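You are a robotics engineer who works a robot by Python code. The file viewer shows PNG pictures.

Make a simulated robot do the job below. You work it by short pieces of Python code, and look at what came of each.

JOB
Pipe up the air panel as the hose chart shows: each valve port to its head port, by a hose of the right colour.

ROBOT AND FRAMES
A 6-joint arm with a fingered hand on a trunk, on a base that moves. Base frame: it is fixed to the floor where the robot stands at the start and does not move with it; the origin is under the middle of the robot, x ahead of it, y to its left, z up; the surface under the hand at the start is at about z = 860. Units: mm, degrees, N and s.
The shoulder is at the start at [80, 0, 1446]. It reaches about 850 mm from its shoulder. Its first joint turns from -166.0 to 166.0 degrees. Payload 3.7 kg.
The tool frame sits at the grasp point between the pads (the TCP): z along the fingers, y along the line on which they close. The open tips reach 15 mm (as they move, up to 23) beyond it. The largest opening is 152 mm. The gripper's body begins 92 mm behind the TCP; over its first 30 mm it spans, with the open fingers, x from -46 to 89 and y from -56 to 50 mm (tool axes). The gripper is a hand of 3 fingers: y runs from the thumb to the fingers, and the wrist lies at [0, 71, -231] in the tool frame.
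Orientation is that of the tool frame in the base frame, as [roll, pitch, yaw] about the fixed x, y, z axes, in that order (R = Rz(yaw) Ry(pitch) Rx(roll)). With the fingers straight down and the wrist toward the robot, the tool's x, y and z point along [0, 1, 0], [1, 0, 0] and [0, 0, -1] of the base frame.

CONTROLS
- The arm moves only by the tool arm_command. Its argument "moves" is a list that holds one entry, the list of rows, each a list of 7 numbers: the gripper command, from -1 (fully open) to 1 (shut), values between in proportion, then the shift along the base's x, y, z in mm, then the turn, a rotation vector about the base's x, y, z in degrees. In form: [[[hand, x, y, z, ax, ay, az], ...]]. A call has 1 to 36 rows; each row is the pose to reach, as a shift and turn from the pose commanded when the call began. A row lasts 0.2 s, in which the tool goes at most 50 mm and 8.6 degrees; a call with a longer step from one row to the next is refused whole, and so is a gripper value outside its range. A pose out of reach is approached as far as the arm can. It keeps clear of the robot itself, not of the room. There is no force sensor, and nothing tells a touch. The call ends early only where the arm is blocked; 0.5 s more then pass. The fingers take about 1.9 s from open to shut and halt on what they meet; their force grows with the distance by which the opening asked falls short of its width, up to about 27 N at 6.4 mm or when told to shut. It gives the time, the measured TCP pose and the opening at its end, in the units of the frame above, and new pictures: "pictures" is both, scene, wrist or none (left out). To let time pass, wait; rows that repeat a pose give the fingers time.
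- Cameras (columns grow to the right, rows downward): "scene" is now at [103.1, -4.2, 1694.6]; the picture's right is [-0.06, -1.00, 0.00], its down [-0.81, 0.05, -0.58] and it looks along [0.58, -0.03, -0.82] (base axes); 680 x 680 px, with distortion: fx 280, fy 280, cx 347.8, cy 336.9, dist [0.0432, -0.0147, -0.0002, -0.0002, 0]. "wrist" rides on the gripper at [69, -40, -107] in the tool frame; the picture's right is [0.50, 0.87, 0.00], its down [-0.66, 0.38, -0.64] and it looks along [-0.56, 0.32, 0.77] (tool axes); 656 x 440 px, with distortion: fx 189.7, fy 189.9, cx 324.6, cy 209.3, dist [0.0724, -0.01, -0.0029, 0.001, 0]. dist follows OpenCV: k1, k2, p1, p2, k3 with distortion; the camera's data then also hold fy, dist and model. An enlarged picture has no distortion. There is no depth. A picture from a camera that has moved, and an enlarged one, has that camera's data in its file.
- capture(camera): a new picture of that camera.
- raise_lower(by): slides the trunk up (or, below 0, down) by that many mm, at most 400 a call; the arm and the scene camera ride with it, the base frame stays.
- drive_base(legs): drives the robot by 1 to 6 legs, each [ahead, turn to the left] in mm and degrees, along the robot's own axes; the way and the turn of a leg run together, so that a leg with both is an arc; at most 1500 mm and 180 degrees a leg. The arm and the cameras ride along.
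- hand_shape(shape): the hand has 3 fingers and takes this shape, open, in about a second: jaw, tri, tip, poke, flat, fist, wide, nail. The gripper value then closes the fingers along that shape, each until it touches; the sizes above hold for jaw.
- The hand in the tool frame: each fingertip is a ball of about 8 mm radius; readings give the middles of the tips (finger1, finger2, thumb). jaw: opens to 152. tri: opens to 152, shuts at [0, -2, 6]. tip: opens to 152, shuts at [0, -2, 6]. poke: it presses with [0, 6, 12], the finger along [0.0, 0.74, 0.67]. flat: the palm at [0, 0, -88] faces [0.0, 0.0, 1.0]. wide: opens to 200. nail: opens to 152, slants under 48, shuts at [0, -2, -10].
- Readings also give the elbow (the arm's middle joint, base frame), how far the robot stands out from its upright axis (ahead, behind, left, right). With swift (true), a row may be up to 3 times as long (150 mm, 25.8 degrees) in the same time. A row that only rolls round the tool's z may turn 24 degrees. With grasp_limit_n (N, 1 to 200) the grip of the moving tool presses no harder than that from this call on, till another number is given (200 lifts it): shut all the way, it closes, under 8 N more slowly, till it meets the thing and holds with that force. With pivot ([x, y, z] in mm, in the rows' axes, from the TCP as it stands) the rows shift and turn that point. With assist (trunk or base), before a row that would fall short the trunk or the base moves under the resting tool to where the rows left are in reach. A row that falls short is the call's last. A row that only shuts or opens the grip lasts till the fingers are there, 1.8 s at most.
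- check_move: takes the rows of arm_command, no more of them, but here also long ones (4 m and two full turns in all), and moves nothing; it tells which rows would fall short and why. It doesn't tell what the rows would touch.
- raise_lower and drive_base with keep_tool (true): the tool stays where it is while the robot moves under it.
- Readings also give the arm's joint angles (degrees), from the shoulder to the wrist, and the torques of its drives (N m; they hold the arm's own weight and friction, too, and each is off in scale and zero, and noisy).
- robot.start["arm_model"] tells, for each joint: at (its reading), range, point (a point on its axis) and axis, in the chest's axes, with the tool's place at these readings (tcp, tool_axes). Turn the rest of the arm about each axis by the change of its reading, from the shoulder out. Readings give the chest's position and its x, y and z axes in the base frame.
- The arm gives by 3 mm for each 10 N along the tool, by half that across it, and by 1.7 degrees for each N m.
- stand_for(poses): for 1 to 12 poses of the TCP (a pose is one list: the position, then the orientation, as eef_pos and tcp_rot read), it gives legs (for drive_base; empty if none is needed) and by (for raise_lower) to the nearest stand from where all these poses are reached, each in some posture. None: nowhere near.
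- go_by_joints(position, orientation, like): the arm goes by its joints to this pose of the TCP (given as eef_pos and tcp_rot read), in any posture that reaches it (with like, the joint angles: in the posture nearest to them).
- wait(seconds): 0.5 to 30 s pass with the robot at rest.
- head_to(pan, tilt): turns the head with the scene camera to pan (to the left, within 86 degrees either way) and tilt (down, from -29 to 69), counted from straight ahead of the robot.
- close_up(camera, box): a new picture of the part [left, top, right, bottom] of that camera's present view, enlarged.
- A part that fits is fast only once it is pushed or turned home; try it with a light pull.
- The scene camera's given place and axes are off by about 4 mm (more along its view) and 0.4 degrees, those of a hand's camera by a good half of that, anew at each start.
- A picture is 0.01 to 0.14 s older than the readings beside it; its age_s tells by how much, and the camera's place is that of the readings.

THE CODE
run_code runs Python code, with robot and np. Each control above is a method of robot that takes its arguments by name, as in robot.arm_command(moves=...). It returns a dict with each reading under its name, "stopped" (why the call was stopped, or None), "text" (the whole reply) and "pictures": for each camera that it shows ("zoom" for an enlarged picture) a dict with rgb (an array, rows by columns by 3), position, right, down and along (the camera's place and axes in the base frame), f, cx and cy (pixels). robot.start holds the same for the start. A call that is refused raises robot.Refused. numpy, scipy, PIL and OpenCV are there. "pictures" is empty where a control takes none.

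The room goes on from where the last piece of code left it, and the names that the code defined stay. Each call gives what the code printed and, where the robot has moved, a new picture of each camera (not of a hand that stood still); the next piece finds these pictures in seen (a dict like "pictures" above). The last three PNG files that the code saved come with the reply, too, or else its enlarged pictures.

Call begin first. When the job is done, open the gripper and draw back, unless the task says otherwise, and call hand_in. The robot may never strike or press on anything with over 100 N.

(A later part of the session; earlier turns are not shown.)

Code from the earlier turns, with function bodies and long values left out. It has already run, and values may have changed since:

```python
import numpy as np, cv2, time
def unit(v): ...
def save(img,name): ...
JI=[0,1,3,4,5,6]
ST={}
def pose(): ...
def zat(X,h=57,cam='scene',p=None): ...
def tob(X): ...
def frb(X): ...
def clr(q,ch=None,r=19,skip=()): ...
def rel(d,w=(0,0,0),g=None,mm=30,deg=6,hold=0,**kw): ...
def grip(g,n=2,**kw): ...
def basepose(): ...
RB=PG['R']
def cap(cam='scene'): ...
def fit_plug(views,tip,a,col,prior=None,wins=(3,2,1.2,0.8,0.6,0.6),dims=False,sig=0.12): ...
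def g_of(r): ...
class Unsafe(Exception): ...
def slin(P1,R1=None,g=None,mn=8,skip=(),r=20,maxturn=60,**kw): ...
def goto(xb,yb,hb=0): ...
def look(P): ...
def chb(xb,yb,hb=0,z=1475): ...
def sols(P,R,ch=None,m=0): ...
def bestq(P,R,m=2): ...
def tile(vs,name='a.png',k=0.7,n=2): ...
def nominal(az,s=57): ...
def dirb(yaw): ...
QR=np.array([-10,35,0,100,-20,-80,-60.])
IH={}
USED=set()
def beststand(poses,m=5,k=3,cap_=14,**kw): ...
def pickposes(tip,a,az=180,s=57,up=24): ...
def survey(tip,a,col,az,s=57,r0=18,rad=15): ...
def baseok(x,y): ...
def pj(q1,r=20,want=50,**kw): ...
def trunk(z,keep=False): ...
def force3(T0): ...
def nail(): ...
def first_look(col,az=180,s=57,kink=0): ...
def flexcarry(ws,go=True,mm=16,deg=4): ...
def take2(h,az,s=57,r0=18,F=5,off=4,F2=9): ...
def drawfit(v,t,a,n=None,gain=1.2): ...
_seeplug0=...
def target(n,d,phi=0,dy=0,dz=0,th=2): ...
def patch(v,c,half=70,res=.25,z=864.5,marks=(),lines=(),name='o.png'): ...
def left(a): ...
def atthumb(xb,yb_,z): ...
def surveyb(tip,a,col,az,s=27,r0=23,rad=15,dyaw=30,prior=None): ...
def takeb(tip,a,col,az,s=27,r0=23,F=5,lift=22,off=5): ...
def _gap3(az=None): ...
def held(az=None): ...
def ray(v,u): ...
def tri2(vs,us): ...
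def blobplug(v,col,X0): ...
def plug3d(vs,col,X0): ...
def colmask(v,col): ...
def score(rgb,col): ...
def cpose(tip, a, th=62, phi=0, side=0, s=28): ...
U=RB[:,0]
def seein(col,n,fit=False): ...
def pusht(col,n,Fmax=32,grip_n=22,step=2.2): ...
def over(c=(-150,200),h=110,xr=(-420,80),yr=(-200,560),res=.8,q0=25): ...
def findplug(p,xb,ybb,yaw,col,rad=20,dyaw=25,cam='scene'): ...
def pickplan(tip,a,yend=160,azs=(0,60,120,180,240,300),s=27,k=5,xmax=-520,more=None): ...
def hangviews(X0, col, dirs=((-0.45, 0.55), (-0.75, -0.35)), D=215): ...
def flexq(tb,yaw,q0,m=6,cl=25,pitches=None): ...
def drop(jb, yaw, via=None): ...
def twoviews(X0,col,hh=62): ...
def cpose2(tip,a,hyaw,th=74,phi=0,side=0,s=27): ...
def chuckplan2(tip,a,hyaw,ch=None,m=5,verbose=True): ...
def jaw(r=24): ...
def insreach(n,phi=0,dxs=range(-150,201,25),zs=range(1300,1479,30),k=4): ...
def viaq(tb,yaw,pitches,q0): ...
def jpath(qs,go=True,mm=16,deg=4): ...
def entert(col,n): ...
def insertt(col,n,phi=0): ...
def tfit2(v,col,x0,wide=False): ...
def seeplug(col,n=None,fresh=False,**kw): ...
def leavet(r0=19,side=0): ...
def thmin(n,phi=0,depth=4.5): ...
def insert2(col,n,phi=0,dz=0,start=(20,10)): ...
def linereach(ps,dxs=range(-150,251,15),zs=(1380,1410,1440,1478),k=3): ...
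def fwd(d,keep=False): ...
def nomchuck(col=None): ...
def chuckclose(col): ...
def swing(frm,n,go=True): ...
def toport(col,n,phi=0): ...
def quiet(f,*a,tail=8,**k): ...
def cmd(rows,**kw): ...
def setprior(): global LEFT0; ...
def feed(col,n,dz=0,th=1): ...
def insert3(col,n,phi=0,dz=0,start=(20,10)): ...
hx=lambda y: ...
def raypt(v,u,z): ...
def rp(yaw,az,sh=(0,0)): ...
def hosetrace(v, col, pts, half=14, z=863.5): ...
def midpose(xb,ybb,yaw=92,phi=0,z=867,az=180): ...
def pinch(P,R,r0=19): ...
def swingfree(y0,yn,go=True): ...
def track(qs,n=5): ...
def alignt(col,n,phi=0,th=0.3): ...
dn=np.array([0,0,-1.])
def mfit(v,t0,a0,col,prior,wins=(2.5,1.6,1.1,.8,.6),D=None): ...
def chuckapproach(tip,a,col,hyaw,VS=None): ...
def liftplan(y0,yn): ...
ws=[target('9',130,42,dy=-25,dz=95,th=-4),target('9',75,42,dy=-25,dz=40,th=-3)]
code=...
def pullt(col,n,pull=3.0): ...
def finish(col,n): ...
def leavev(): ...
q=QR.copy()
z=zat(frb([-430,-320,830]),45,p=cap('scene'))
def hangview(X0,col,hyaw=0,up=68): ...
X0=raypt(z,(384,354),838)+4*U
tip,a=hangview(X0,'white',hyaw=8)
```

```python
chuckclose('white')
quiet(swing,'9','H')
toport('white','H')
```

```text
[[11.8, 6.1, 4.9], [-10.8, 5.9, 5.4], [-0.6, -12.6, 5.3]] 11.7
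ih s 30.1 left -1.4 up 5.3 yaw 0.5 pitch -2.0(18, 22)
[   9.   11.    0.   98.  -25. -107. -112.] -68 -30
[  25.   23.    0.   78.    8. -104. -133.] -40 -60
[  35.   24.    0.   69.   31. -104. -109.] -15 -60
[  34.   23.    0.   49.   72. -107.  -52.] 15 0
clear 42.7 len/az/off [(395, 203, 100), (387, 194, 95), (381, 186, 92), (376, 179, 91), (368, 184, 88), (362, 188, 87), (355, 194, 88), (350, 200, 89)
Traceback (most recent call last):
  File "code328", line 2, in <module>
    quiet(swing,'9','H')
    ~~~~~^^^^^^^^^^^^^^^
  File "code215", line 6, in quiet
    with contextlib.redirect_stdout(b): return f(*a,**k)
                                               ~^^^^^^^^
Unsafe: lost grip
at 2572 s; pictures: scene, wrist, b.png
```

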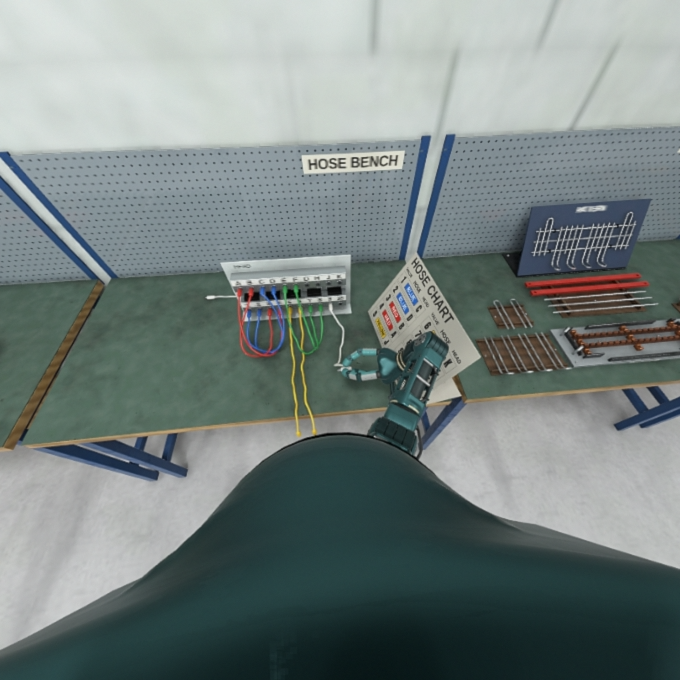

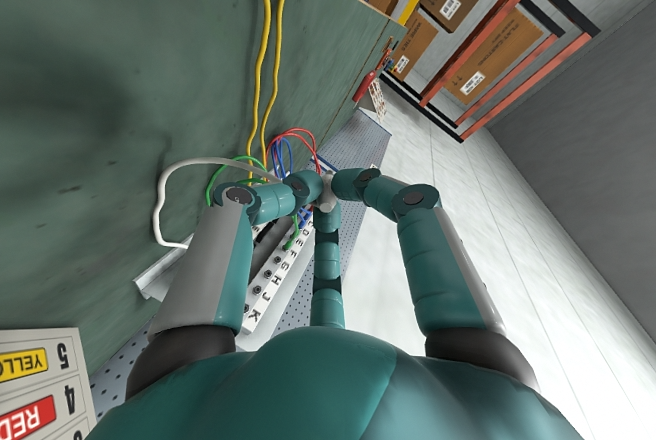

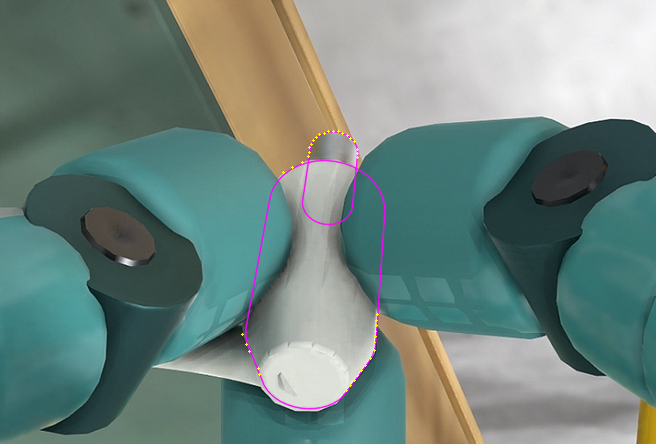

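```python
code='''
_colmask0=colmask
def colmask(v,col):
    if col!='white': return _colmask0(v,col)
    c=v['rgb'].astype(np.float32)+6;return np.clip((c.min(2)-75)/25,0,1)*((c.max(2)-c.min(2))<0.2*c.max(2))
'''
open('lib84.py','w').write(code);exec(code)
print(held(),ST['grip_width'])
q0=np.array(ST['joint angles'],float);q1=viaq([-250,-276,1065],45,(0,-15,15,-30),q0)[0];print(q1.round());jpath([q1])
toport('white','H')
```

```text
True 11.7
[  34.   23.    0.   49.   72. -106.  -52.]
clear 54.6 len/az/off [(308, 191, 113), (298, 184, 115), (289, 175, 118), (281, 162, 123)]
  via ([-175, np.float64(-255.99701069573814), 1088], 8) pitch 0 roll 0 [ 12.   3.   0.  98.  57. -64.   6.]
  clear 54.3 79.6 yaw change -37
(-17.2, 0, 1390, 23, [6.0, 23.0, 79.0, 49.0, -54.0, 17.0], [5.0, 40.0, 45.0, 60.0, -44.0, -1.0])
(-20.0, 0, 1390, 23, [6.0, 23.0, 79.0, 49.0, -54.0, 17.0], [5.0, 40.0, 45.0, 60.0, -44.0, -1.0])
  pose [  6.  18.   0.  93.  44. -61.  25.]
  pose [  6.  23.   0.  80.  48. -55.  18.]
  clear 197.0 67.9 yaw change -8
ih s 30.6 left -1.5 up 5.2 yaw 0.6 pitch -4.4(18, 16) e [-48.5  -0.7  20.5] yaw 0.5 pitch -2.4 cam 8
at 2588 s; pictures: scene, wrist, b.png
```

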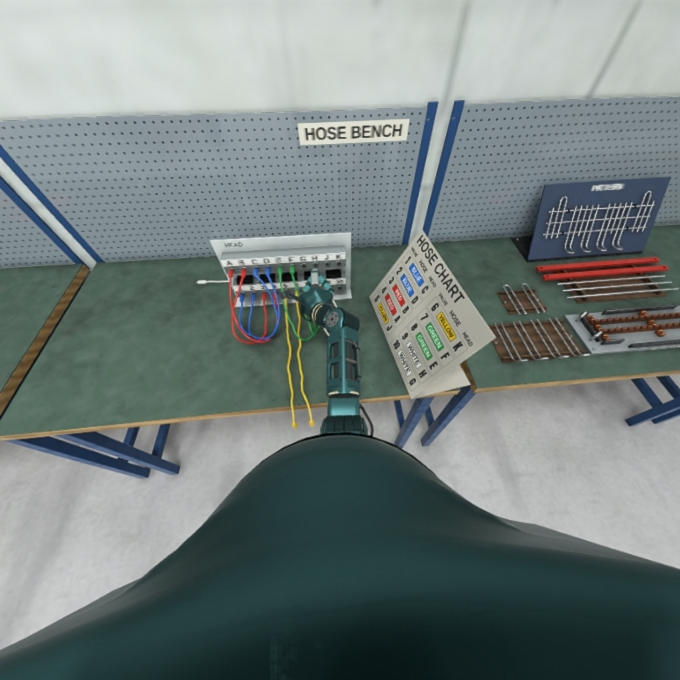

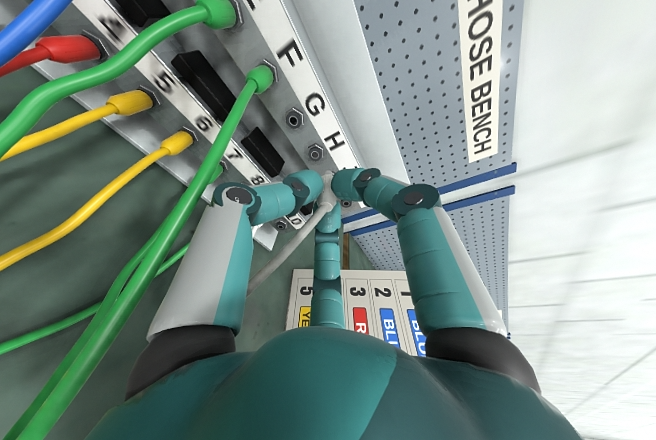

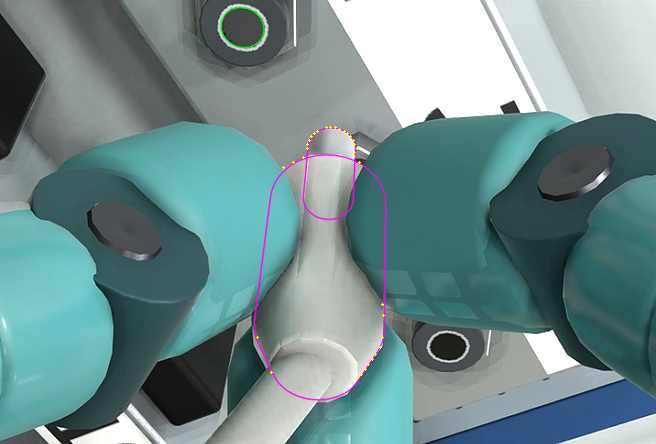

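```python
setprior()
ims=alignt('white','H')[2:];ims+=entert('white','H')[1::2];tile(ims,'b.png',k=.8,n=4)
if IH['gap']<10.5 and IH['F'][0]>-6 and abs(IH['gap']-(11.7-IH['e'][0]))<2: ok=finish('white','H')
```

```text
prior 0.2 6.9
ih s 27.7 left 0.3 up 6.1 yaw -0.3 pitch -4.4(18, 16) e [-51.4   0.7  21.6] yaw -0.4 pitch -2.3 cam 8
ih s 28.0 left 0.2 up 6.1 yaw -0.2 pitch -4.5(19, 16) e [-26.8   0.5   8.6] yaw -0.3 pitch 0.1 cam 6
ih s 28.0 left 0.2 up 6.1 yaw -0.3 pitch -4.5(19, 17) e [-14.6  -0.3   1.7] yaw 0.1 pitch 0.6 cam 6
spread [0.3 0.1 0.1 0.1 0.2]
  e [-6.8  0.1  0.1] yp 0.1 0.1 exp 18.5 gap [ 7.2 12.8 13.8  5.5] F [0. 0. 0.] cam 6
  e [-3.1 -0.2 -0.3] yp 0.0 -0.1 exp 14.8 gap [15.3 15.3 15.  15.4 15.3 15.1] F [0. 0. 0.] cam 7
  e [-0.9  0.7 -0.1] yp 0.0 -0.0 exp 12.6 gap [10.8 11.4 11.4 11.8 11.7 11.8 12.2] F [ 0.4 -0.1 -0. ] cam 7
  e [ 0.2 -0.6  0.7] yp -0.1 -0.1 exp 11.5 gap [12.9 12.4 11.9 11.9 11.4 11.1 11.  10.3] F [ 0.1  0.  -0.3] cam 6
  e [ 2.2  0.2 -0.3] yp -0.1 0.0 exp 9.5 gap [9.1 9.7 9.4 9.8 9.8 9.6] F [ 0.1 -0.4  0.2] cam 6
  e [ 2.3  0.1 -0.2] yp -0.0 -0.0 exp 9.4 gap [9.1 9.7 9.3 9.7 9.6 9.5 9.8] F [-2.  -0.5  0.2] cam 6
  e [ 4.   0.1 -0.3] yp -0.1 -0.0 exp 7.7 gap [8.  8.6 8.2 8.6 8.6 8.3] F [-3.4 -0.9  0.2] cam 5
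  e [ 6.7 -0.2 -0.3] yp -0.1 -0.0 exp 5.0 gap [5.7 6.3 6.  6.3 6.2 6.  6.3] F [-5.7 -0.7  0.8] cam 4
  e [ 7.4 -0.3 -0. ] yp -0.0 -0.1 exp 4.3 gap [5.3 5.9 5.6 5.6 5.5 5.2 5.6] F [-9.  -0.5  0. ] cam 5
  e [ 8.3 -0.2 -0.2] yp 0.0 -0.1 exp 3.4 gap [4.6 5.2 3.7 5.  5.  4.8 3.8] F [-9.6 -0.3  0.3] cam 6
  e [ 9.1 -0.2 -0.3] yp 0.1 -0.1 exp 2.6 gap [4.  4.6 3.8 3.4 3.4 3.7 3.7] F [-12.1  -0.1   0.2] cam 6
  e [13.  -0.  -0.1] yp 0.2 -0.1 exp -1.3 gap [-0.2  0.3 -0.1  0.1  0.1 -0.2  0.1] F [-10.6   0.2  -0.1] cam 7
  e [13.1  0.1  0. ] yp 0.2 -0.1 exp -1.4 gap [ 0.2 -0.2 -0.  -0.1 -0.4 -0.1] F [-11.9  -0.1   0.1] cam 7
  e [13.3  0.1 -0.1] yp 0.2 -0.0 exp -1.6 gap [ 0.1 -0.3 -0.  -0.1 -0.4] F [-13.1   0.9   1.9] cam 7
home
pull [-9, -4, 1, 3]
  e [12.4 -0.2  0. ] yp -0.2 -0.0 exp -0.7 gap [-0.  -0.4 -0.2 -0.3 -0.6 -0.3] F [ 3.5 -0.2 -0.2] cam 7
SEATED H
at 2606 s; pictures: scene, wrist, b.png, a.png
```

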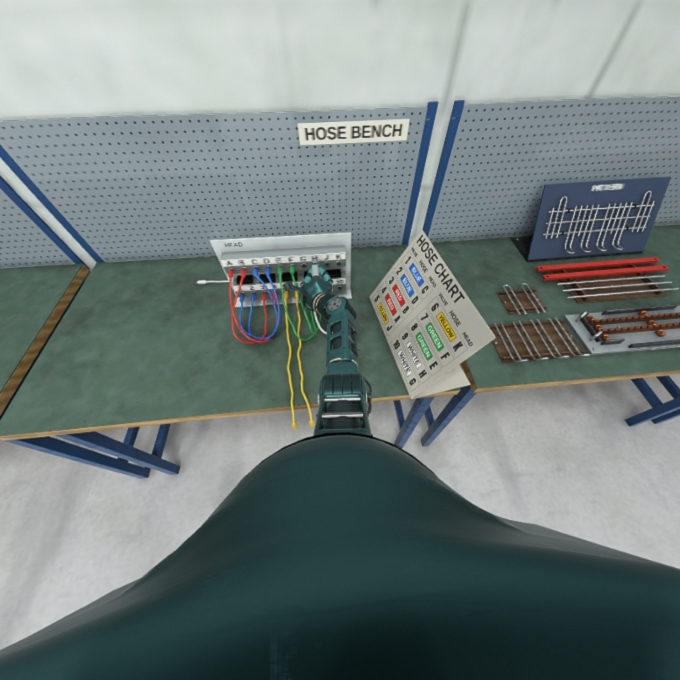

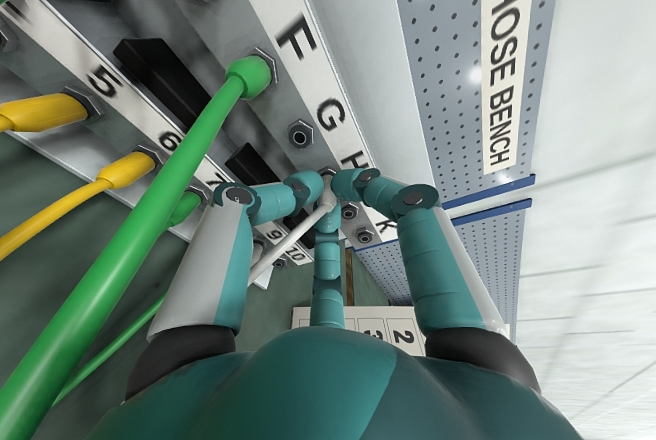

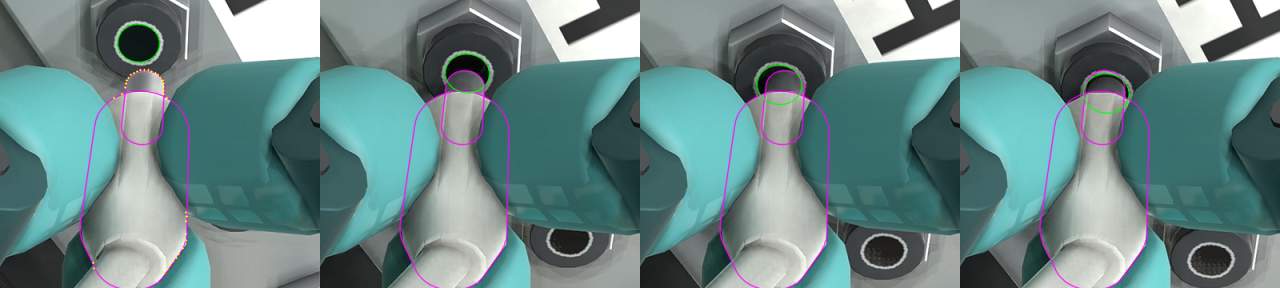

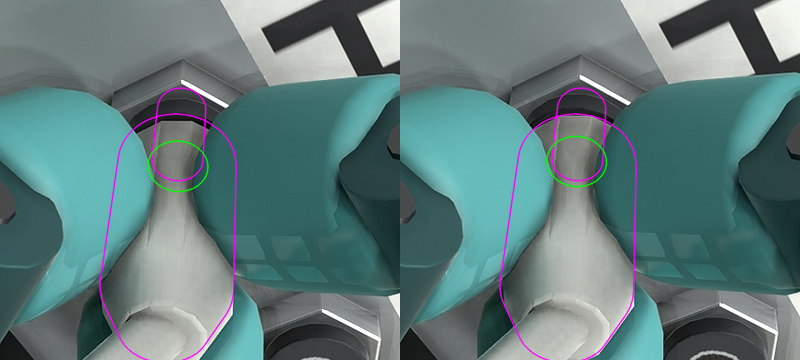

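```python
leavet();w=cap('wrist');save(w['rgb'],'a.png')
trunk(1478);pj(QR,r=19);nail()
IH.clear();tip,a=frb([140,208,867]),dirb(91)
IH['az']=180;IH['t'],IH['a']=nominal(180,57)
pp=pickposes(tip,a,180,57,up=60)
for s in beststand(pp,k=8,xs=range(-600,-469,20),ys=range(-120,400,40),zs=(1300,1340,1380)):
    ch=chb(s[0],s[1],0,s[2]);print(s,clr(sols(*pp[1],ch,3)[0],ch,18))
```

```text
(-500, -120, 1300, 17, 0, [[-29, 53, 36, -22, -55, -145], [-29, 53, 50, -19, -68, -150]]) (np.float64(42.3), 'plate')
(-520, -80, 1300, 17, 0, [[-24, 53, 36, -19, -54, -150], [-24, 53, 50, -16, -66, -155]]) (np.float64(47.6), 'plate')
(-480, -120, 1300, 21, 0, [[-30, 47, 49, -21, -61, -147], [-30, 49, 59, -19, -73, -151]]) (np.float64(39.8), 'plate')
(-480, -120, 1340, 17, 0, [[-30, 49, 37, -23, -52, -142], [-30, 47, 53, -20, -65, -148]]) (np.float64(42.0), 'plate')
(-500, -80, 1300, 16, 0, [[-25, 47, 49, -18, -60, -152], [-25, 48, 60, -16, -71, -156]]) (np.float64(45.3), 'plate')
(-500, -80, 1340, 18, 0, [[-25, 49, 37, -20, -50, -148], [-25, 47, 53, -17, -64, -153]]) (np.float64(47.5), 'plate')
(-520, -40, 1340, 14, 0, [[-21, 50, 35, -17, -48, -153], [-21, 48, 52, -14, -62, -158]]) (np.float64(53.3), 'plate')
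(-480, -80, 1300, 16, 0, [[-26, 42, 59, -18, -65, -152], [-26, 45, 68, -16, -76, -156]]) (np.float64(43.4), 'plate')
at 2625 s; pictures: scene, wrist, a.png
```

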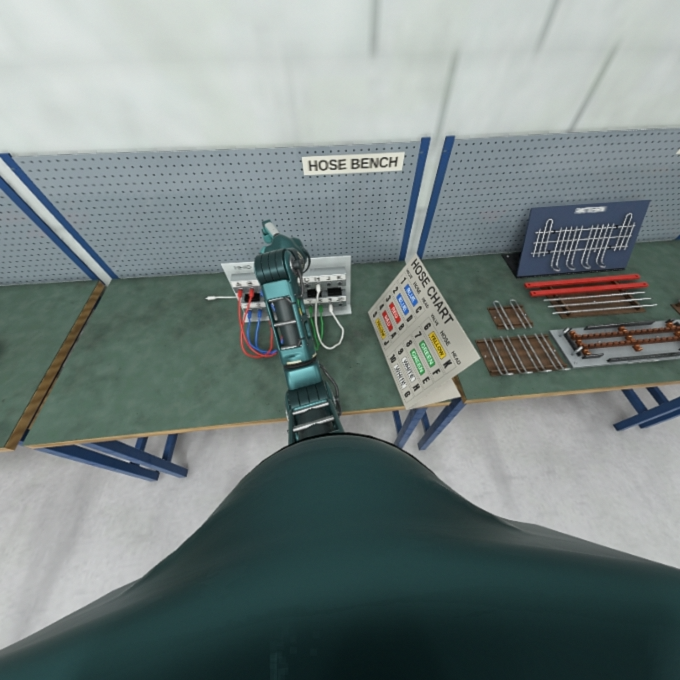

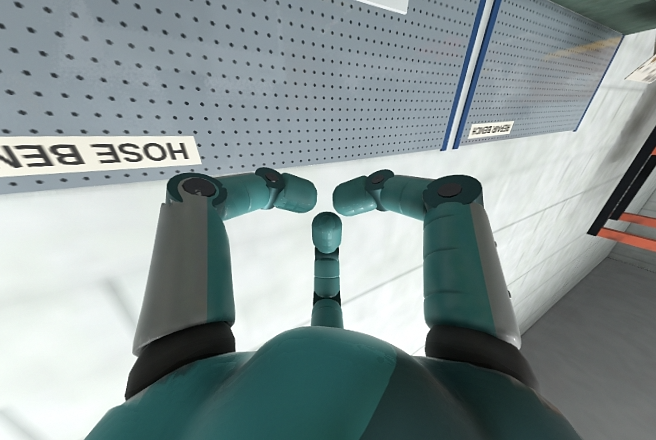

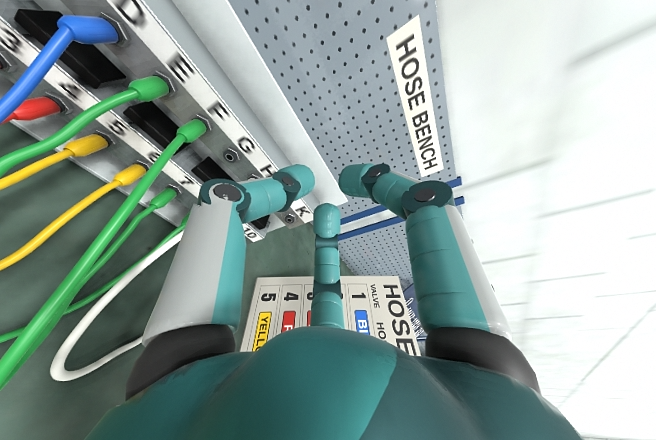

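```python
for bx in (-540,-520,-500):
  for by in (0,30,60):
    for z in (1300,1330):
        ch=chb(bx,by,0,z);s=[sols(*p_,ch,2) for p_ in pp]
        if all(s): print(bx,by,z,baseok(bx,by),[q[0][JI].round().tolist() for q in s],clr(s[1][0],ch,18))
print({k:v for k,v in ST.items() if 'stand' in k or 'out' in k})
```

```text
-540 0 1300 True [[-16.0, 50.0, 43.0, -12.0, -55.0, -162.0], [-16.0, 51.0, 55.0, -10.0, -67.0, -164.0]] (np.float64(56.7), 'plate')
-540 0 1330 True [[-16.0, 52.0, 33.0, -13.0, -46.0, -159.0], [-16.0, 50.0, 50.0, -11.0, -61.0, -163.0]] (np.float64(57.6), 'plate')
-540 30 1300 True [[-13.0, 48.0, 48.0, -9.0, -57.0, -166.0], [-13.0, 49.0, 59.0, -8.0, -68.0, -168.0]] (np.float64(58.1), 'plate')
-540 30 1330 True [[-13.0, 49.0, 40.0, -10.0, -49.0, -164.0], [-13.0, 48.0, 54.0, -8.0, -63.0, -167.0]] (np.float64(59.0), 'table')
-520 0 1300 True [[-16.0, 44.0, 55.0, -11.0, -61.0, -162.0], [-16.0, 46.0, 64.0, -10.0, -72.0, -165.0]] (np.float64(54.8), 'plate')
-520 0 1330 True [[-16.0, 45.0, 48.0, -12.0, -54.0, -161.0], [-16.0, 45.0, 60.0, -11.0, -66.0, -164.0]] (np.float64(56.3), 'plate')
-520 30 1300 True [[-13.0, 43.0, 58.0, -9.0, -62.0, -166.0], [-13.0, 45.0, 67.0, -8.0, -73.0, -168.0]] (np.float64(57.3), 'plate')
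-520 30 1330 True [[-13.0, 43.0, 52.0, -10.0, -55.0, -165.0], [-13.0, 43.0, 63.0, -9.0, -68.0, -167.0]] (np.float64(58.0), 'plate')
-500 0 1300 True [[-17.0, 40.0, 63.0, -11.0, -65.0, -163.0], [-17.0, 42.0, 72.0, -11.0, -76.0, -165.0]] (np.float64(53.3), 'plate')
-500 0 1330 True [[-17.0, 40.0, 58.0, -12.0, -59.0, -161.0], [-17.0, 41.0, 68.0, -11.0, -71.0, -164.0]] (np.float64(54.4), 'plate')
-500 30 1300 True [[-14.0, 38.0, 67.0, -9.0, -66.0, -166.0], [-14.0, 41.0, 75.0, -8.0, -77.0, -168.0]] (np.float64(56.6), 'plate')
-500 30 1330 True [[-14.0, 38.0, 61.0, -9.0, -60.0, -165.0], [-14.0, 39.0, 71.0, -9.0, -71.0, -167.0]] (np.float64(57.2), 'plate')
{'stands out': [736.0, 268.0, 304.0, 304.0], "joints allow a turn about the tool's z of": [250.0, -80.0], 'out of reach, approached as far as the arm can': "row 1 (row 1: the arm would meet the robot's body; short by 5.0 mm and 0.0 degrees)"}
at 2625 s; pictures: none, as the robot has not moved
```

```python
goto(-720,0,0)
Pg,Rg=pp[0];ch=chb(-535,0,0,1310);qh=sols(Pg+[0,0,110]+RB@[-20,50,0],Rg,ch,1)[0];print(qh.round())
print([clr(qh,chb(x_,0,0,z_),18) for x_,z_ in ((-720,1478),(-630,1478),(-535,1478),(-535,1400),(-535,1310))])
pj(qh,r=18)
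x,y,h=basepose();fwd(-535-x)
trunk(1312)
look(frb([140,190,870]))
tip,a=findplug(cap('scene'),140,208,91,'white')
```

```text
base [-728.32    6.87    1.66]
[ -22.   51.    0.   64.  -14.  -77. -161.]
[(np.float64(157.9), 'plate'), (np.float64(127.1), 'plate'), (np.float64(109.9), 'peg'), (np.float64(100.0), 'plate'), (np.float64(100.0), 'plate')]
base [-534.6    9.8    1.8] None
white [137.27 211.66 867.  ] 94 0.78
at 2644 s; pictures: scene, wrist, 4249_zoom.png
```

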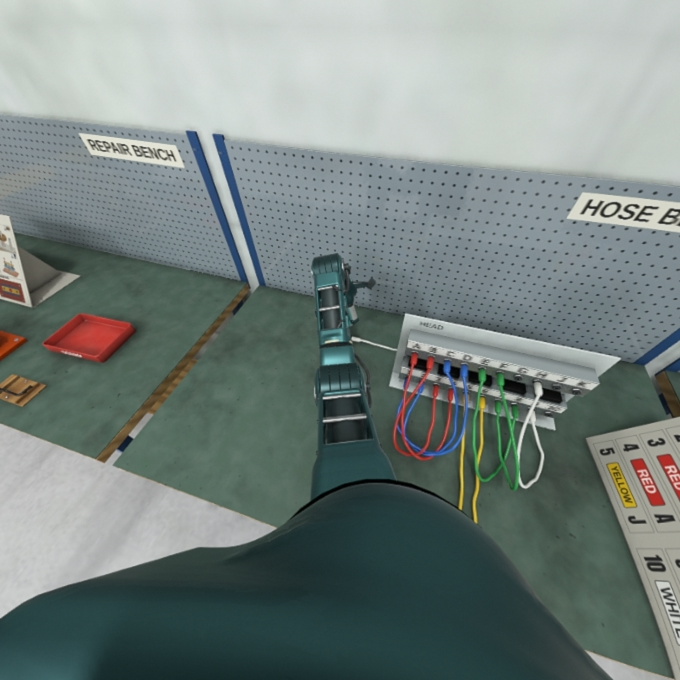

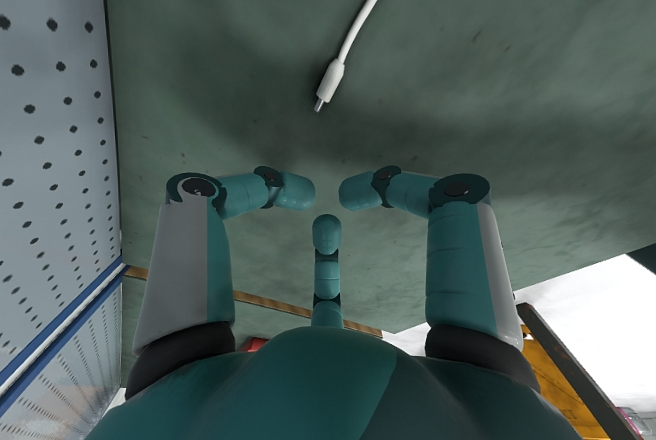

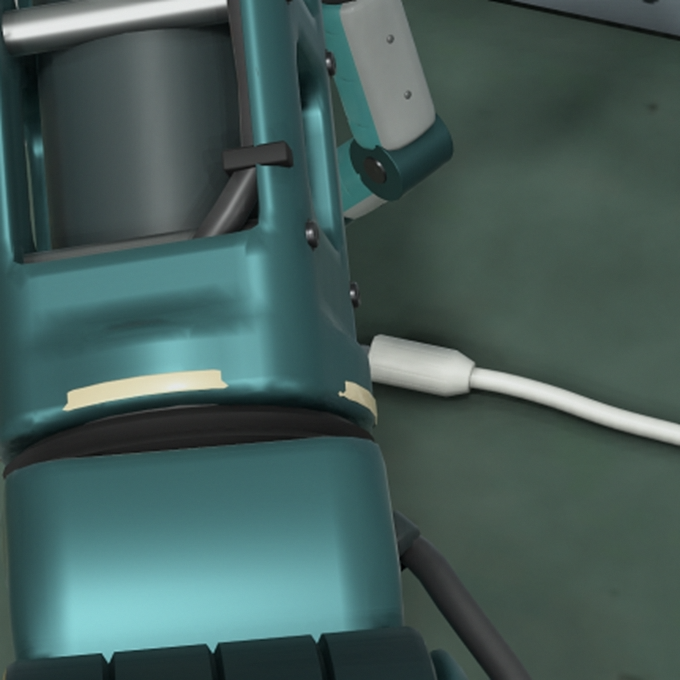

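```python
tip,a,h=survey(frb([138,208,867]),dirb(92),'white',180)
```

```text
grasp q [ -13.   47.    0.   47.  -10.  -55. -164.]
plug [960.08 125.32 866.86] b [136.72 210.79 866.86] yaw 85.4 [(34, 75, 110)] 0.6
hose not traced
kink 0.0
at 2645 s; pictures: scene, wrist, b.png
```

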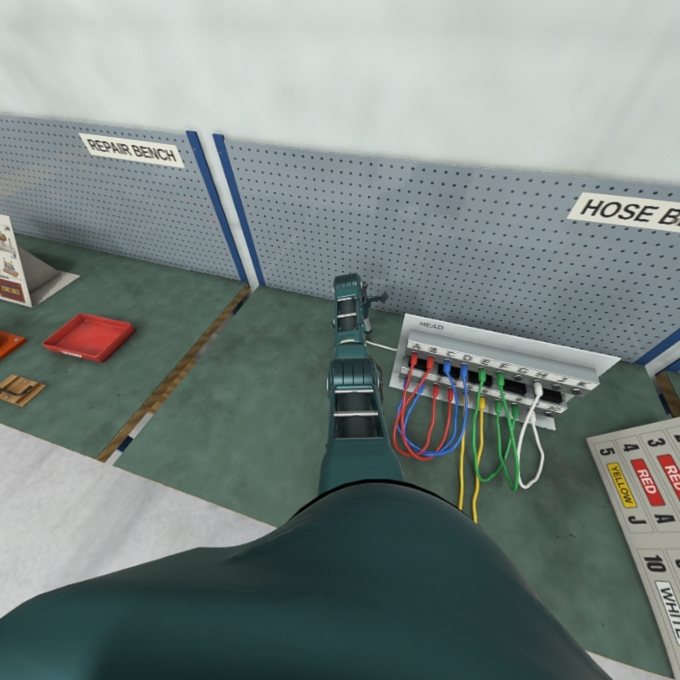

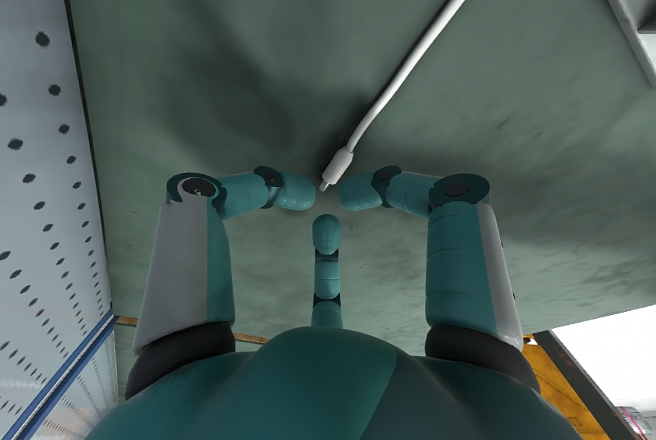

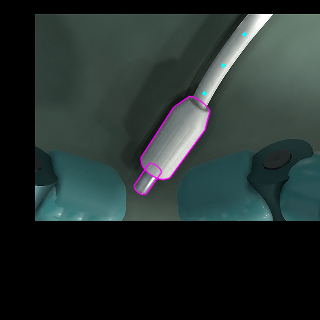

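```python
ims=take2(h,180,s=57)
tile(ims,k=.7)
```

```text
touch [(870.4, -0.1), (871.2, -0.1), (869.7, -0.1), (869.4, 1.7), (868.2, 3.1)]
shut [[10.5, 6.5, -9.0], [-10.1, 5.5, -9.6], [-0.6, -13.7, -9.8]] 6.5
lifted [[9.1, 4.9, -10.5], [-5.8, 3.9, -9.6], [-0.5, -13.9, -10.1]] 6.3
at 2656 s; pictures: scene, wrist, a.png
```

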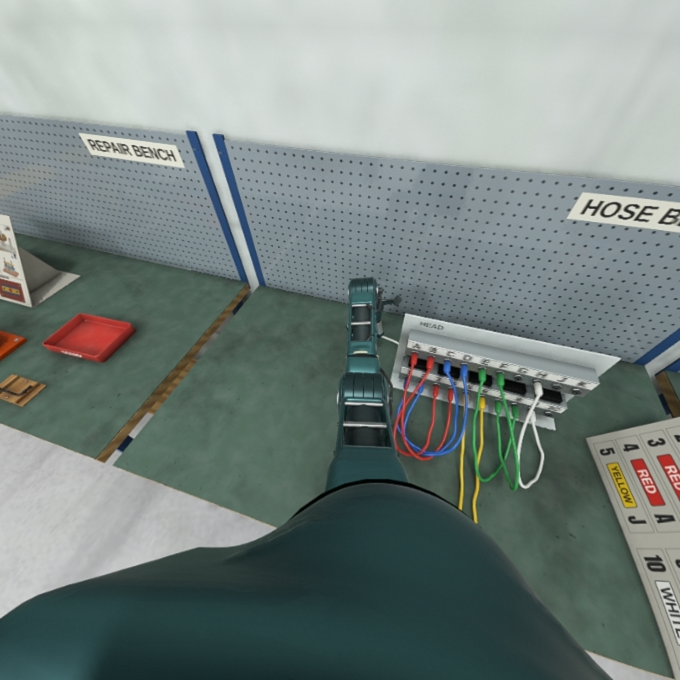

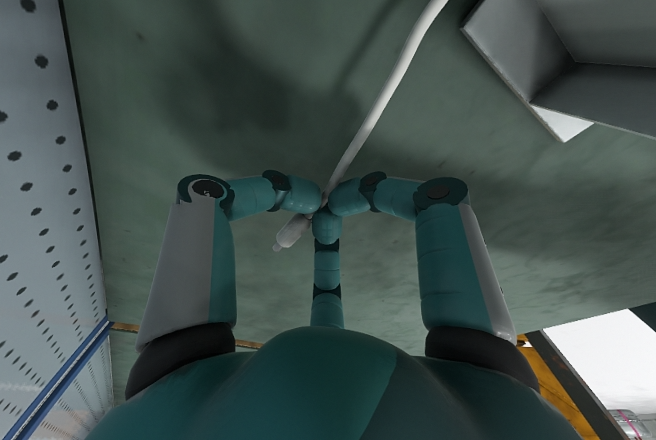

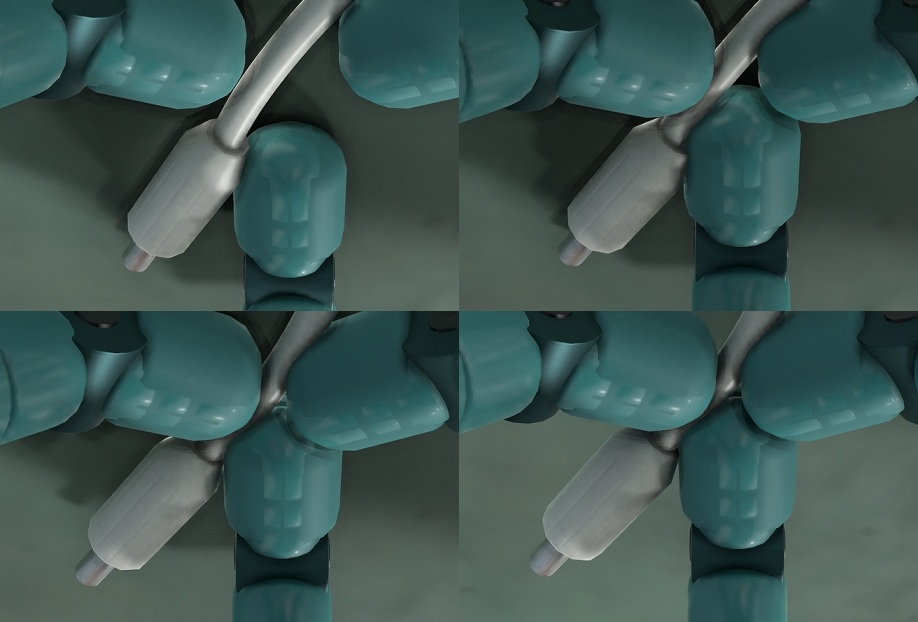

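```python
try: first_look('white',180)
except Exception as e: print(e)
IH['col']='white';save(IH['im'],'b.png');print(held())
ws=[((142,300,990),88),((138,350,1130),85),((110,370,1270),75)]
flexcarry(ws,go=False)
```

```text
list index out of range
Traceback (most recent call last):
  File "code336", line 3, in <module>
    IH['col']='white';save(IH['im'],'b.png');print(held())
                           ~~^^^^^^
KeyError: 'im'
at 2656 s; pictures: 4278_zoom.png, 4280_zoom.png
```

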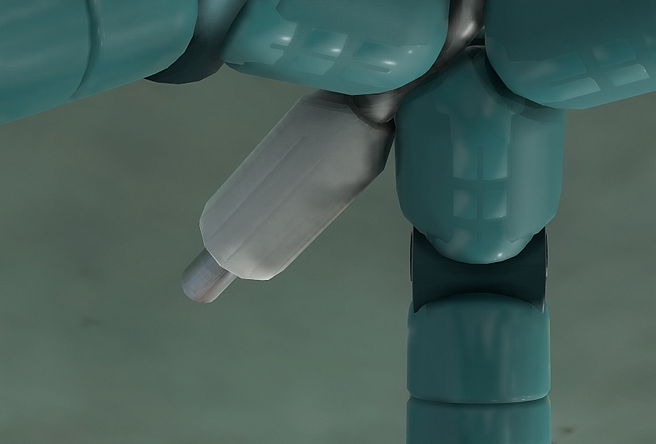

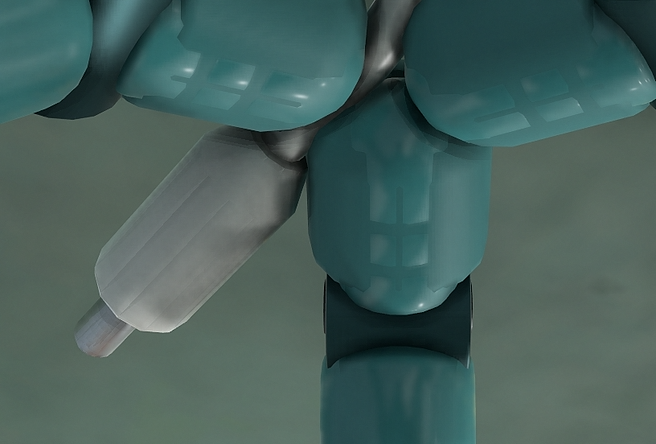

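```python
s=open('lib23.py').read();print(s[s.find('def seeplug'):][:1800])
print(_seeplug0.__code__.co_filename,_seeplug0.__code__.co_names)
IH.update(az=180,t=np.array([-59.,-15,-9]),a=unit([-.98,-.2,0]),col='white')
seeplug('white',None,wins=(4,3,2,1.2,.8,.6));i1=IH['im'];seeplug('white',None);tile([i1,IH['im']],k=1);print(held())
```

```text
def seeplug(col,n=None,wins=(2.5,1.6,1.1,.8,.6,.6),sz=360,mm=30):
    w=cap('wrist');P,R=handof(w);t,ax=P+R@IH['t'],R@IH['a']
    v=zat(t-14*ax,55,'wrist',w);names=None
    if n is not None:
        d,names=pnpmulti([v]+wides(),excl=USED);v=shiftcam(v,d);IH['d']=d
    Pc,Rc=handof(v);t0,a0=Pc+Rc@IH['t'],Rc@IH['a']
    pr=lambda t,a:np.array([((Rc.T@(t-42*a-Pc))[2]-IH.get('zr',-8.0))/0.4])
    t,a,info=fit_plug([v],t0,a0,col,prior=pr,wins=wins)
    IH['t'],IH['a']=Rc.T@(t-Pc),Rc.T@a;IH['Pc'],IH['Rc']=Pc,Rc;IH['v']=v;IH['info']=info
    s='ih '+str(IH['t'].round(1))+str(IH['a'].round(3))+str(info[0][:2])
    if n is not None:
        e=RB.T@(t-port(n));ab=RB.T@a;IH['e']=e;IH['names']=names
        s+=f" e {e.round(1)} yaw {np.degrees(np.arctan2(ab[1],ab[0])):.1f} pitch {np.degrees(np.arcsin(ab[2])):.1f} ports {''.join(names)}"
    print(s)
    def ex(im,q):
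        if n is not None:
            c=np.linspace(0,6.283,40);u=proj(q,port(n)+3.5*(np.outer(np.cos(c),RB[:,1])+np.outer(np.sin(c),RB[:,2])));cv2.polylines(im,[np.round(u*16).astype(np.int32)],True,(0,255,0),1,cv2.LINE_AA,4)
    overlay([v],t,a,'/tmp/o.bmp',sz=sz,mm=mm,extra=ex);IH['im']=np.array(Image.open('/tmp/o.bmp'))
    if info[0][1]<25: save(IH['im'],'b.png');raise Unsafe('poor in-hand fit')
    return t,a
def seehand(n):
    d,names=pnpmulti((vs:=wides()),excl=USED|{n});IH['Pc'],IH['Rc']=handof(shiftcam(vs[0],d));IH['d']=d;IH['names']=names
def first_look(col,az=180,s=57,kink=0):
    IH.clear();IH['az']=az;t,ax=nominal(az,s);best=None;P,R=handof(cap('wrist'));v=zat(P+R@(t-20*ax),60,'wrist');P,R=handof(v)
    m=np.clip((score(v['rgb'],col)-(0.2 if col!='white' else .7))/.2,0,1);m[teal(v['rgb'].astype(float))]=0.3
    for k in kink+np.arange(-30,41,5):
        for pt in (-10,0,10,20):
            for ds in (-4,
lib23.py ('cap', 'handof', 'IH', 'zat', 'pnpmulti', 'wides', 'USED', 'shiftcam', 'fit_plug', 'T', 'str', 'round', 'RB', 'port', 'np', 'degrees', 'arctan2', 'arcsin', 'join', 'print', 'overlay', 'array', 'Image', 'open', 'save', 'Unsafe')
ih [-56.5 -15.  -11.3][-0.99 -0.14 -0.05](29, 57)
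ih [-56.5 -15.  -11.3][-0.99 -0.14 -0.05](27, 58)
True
at 2656 s; pictures: a.png
```

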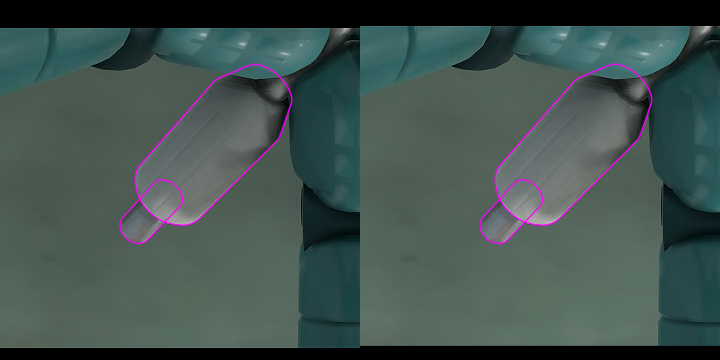

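```python
ws=[((142,290,960),88),((140,350,1060),85)]
flexcarry(ws,mm=12)
w1=cap('wrist');s1=cap('scene')
trunk(1478)
flexcarry([((100,360,1330),70)],mm=12)
save(s1['rgb'],'a.png')
```

```text
via ((142, 290, 960), 88) pitch 0 roll 0 [ -22.   55.    0.   50.  -14.  -68. -163.]
  via ((140, 350, 1060), 85) pitch 0 roll 0 [ -28.   69.    0.   43.  -19.  -76. -156.]
  clear 48.7 77.8 yaw change 1
  via ((100, 360, 1330), 70) pitch 0 roll 0 [ -33.   73.    0.   57.  -30. -100. -148.]
  clear 99.8 115.5 yaw change -15
at 2668 s; pictures: scene, wrist, a.png
```

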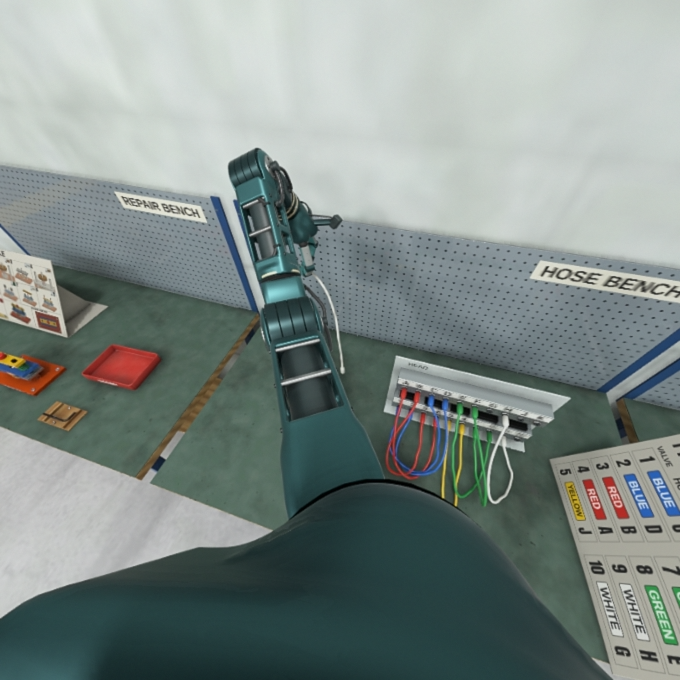

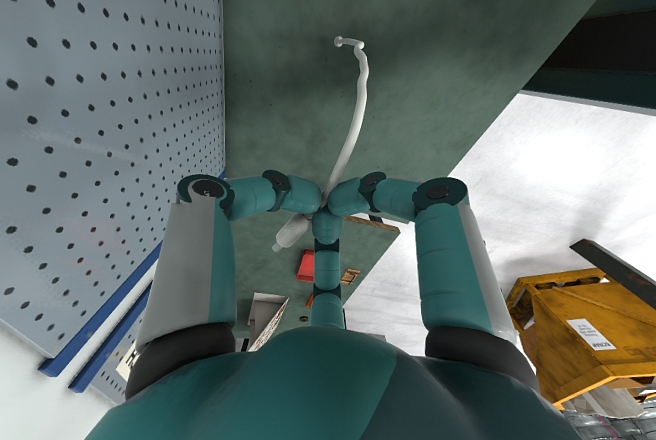

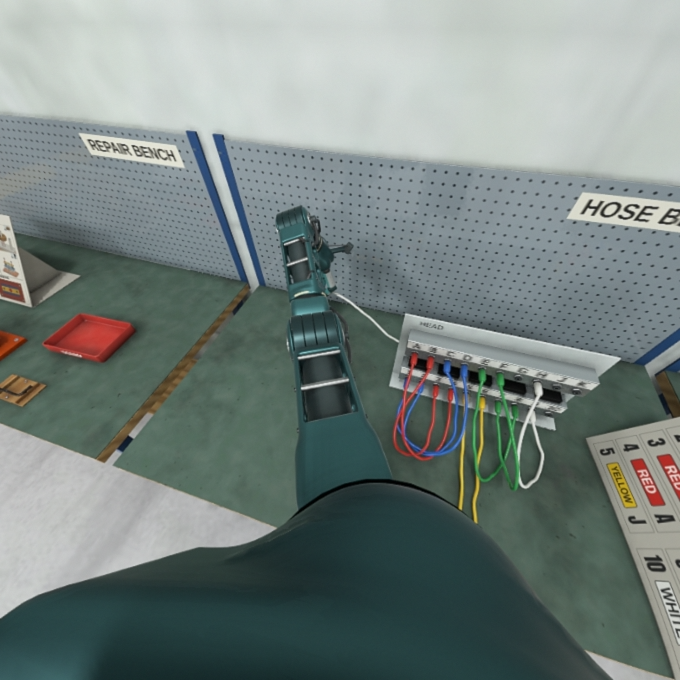

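```python
fwd(-255)
flexcarry([((-260,230,1345),45),((-310,100,1350),22),((-330,0,1350),10)])
goto(-790,-208,0)
print(held(),ST['fingertips'],tob(pose()[0]))
ws=[((-340,-280,1345),0),((-340,-360,1340),0),((-325,-365,1260),0),((-300,-365,1170),0),((-250,-360,1080),0)]
flexcarry(ws)
look(frb([-300,-380,900]))
```

```text
base [-783.     4.8    1.5] None
  via ((-260, 230, 1345), 45) pitch 0 roll -30 [ -46.   48.    0.  107.  -81. -108. -161.]
  via ((-310, 100, 1350), 22) pitch 0 roll -45 [ -44.   38.    0.  118. -107. -103. -164.]
  via ((-330, 0, 1350), 10) pitch 0 roll -60 [ -36.   27.    0.  122. -116.  -94. -160.]
  clear 382.3 303.0 yaw change -60
base [-790.61 -216.53    0.16]
True [[8.0, 5.6, -11.5], [-6.4, 3.3, -10.2], [-0.5, -13.9, -10.1]] [[-393.18 -241.26 1338.1 ]]
  via ((-340, -280, 1345), 0) pitch 0 roll -60 [ -28.   26.    0.  121. -116.  -94. -159.]
  via ((-340, -360, 1340), 0) pitch 0 roll -60 [ -15.   22.    0.  128. -105.  -87. -159.]
  via ((-325, -365, 1260), 0) pitch 0 roll -30 [  -4.   27.    0.  128.  -82. -109. -161.]
  via ((-300, -365, 1170), 0) pitch 0 roll -30 [  -4.   19.    0.  116.  -76. -105. -140.]
  via ((-250, -360, 1080), 0) pitch 0 roll 0 [  10.   24.    0.  100.  -41. -108. -128.]
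  clear 302.7 189.8 yaw change -8
at 2725 s; pictures: scene, wrist
```

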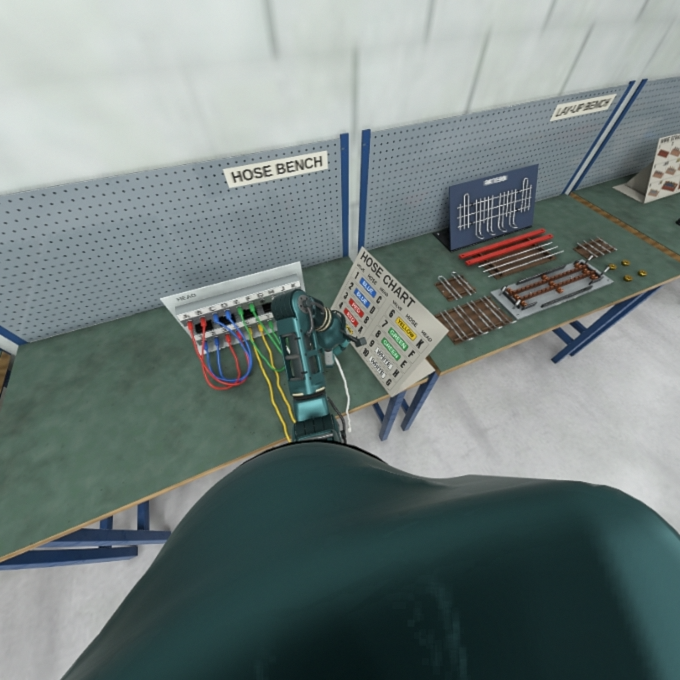

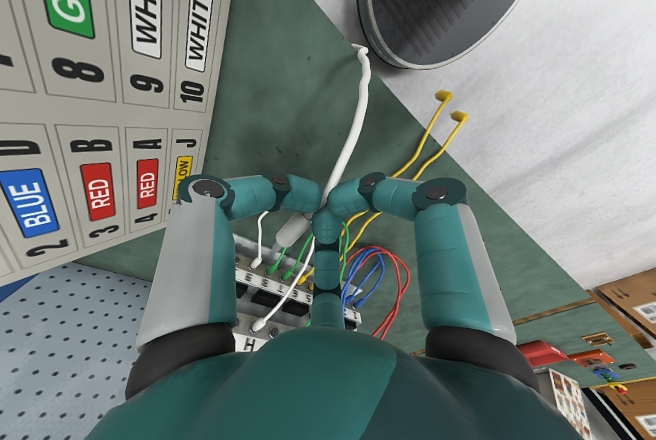

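```python
fwd(168,keep=True)
flexcarry([((-170,-375,1010),0)])
trunk(1425,keep=True)
flexcarry([target('10',60,0,dy=-30,dz=14,th=2),target('10',45,0,dz=10,th=2)],mm=10)
seeplug('white','10',wins=(3,2,1.2,.8,.6));tile([IH['im']],k=1)
print(ST['joint angles'],ST['grip_width'])
```

```text
base [-621.2 -212.1    0.3] None
  via ((-170, -375, 1010), 0) pitch 0 roll 0 [  15.    7.    0.  111.  -38.  -99. -127.]
  clear 188.8 131.4 yaw change 0
  pose [  11.   22.    0.   83.  -38.  -90. -115.]
  pose [   7.   24.    0.   79.  -39.  -91. -110.]
  clear 131.6 57.1 yaw change 0
ih [-57.8 -15.4  -9.9][-0.99 -0.16 -0.05](27, 65) e [-45.8   0.9   9.8] yaw -1.1 pitch 1.1 ports (9)10
[6.8, 24.3, 0.0, 78.4, -38.5, -91.6, -110.4] 5.2
at 2738 s; pictures: scene, wrist, a.png
```

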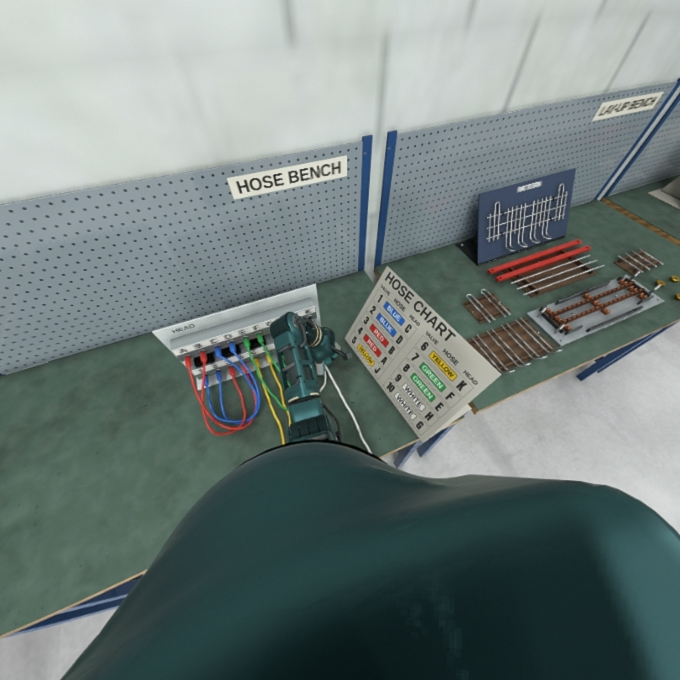

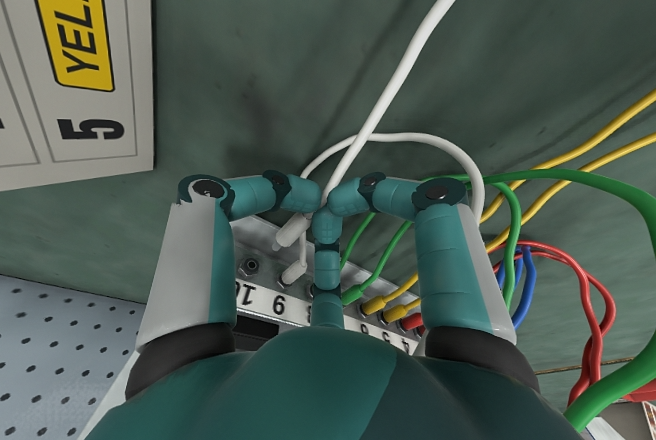

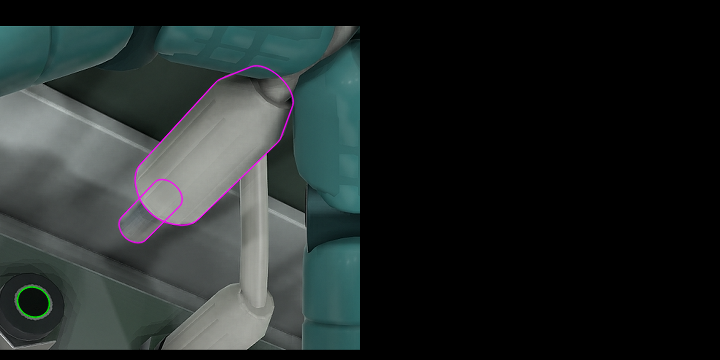

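```python
ok=insert3('white','10')
```

```text
ih [-57.4 -15.5 -10.2][-0.98 -0.16 -0.05](26, 65) e [-46.1   0.8  10.1] yaw -1.3 pitch 1.4 ports (9)10
ih [-57.2 -15.4 -10.7][-0.99 -0.15 -0.05](27, 65) e [-20.8  -0.9   4.1] yaw 0.3 pitch 1.0 ports (10)(9)10
ih [-57.6 -15.4 -10.1][-0.99 -0.16 -0.05](29, 64) e [-10.    1.   -0.7] yaw -0.2 pitch 1.1 ports (10)(9)10
th 1.0
ih [-57.7 -15.5 -10.2][-0.98 -0.16 -0.06](28, 68) e [-6.8 -0.4  0.2] yaw -0.4 pitch 1.4 ports (10)(9)10
ih [-57.9 -15.4  -9.8][-0.99 -0.16 -0.05](29, 66) e [-2.4  1.1 -1.1] yaw -0.1 pitch 0.8 ports (10)
in [-0.5 -0.3  0.5] 12.1 0.3 -0.1
in [ 2.4  0.1 -0.8] 10.6 0.4 0.2
in [ 4.5  0.2 -0.2] 9.3 0.1 -1.8
in [ 5.1  0.5 -0.2] 8.9 0.1 -2.3
in [ 4.8 -0.4  1.1] 8.3 0.1 -3.7
push F/gap -4/5.6 -7/4.8 -9/4.3 -12/3.7 -11/-0.7 -12/-0.6 clear 2.7 side [0.4 1. ] w 4.1
pull F/gap -8/-0.7 -5/-0.6 -1/-0.7 3/-0.7 7/-0.9
SEATED
at 2759 s; pictures: scene, wrist, a.png
```

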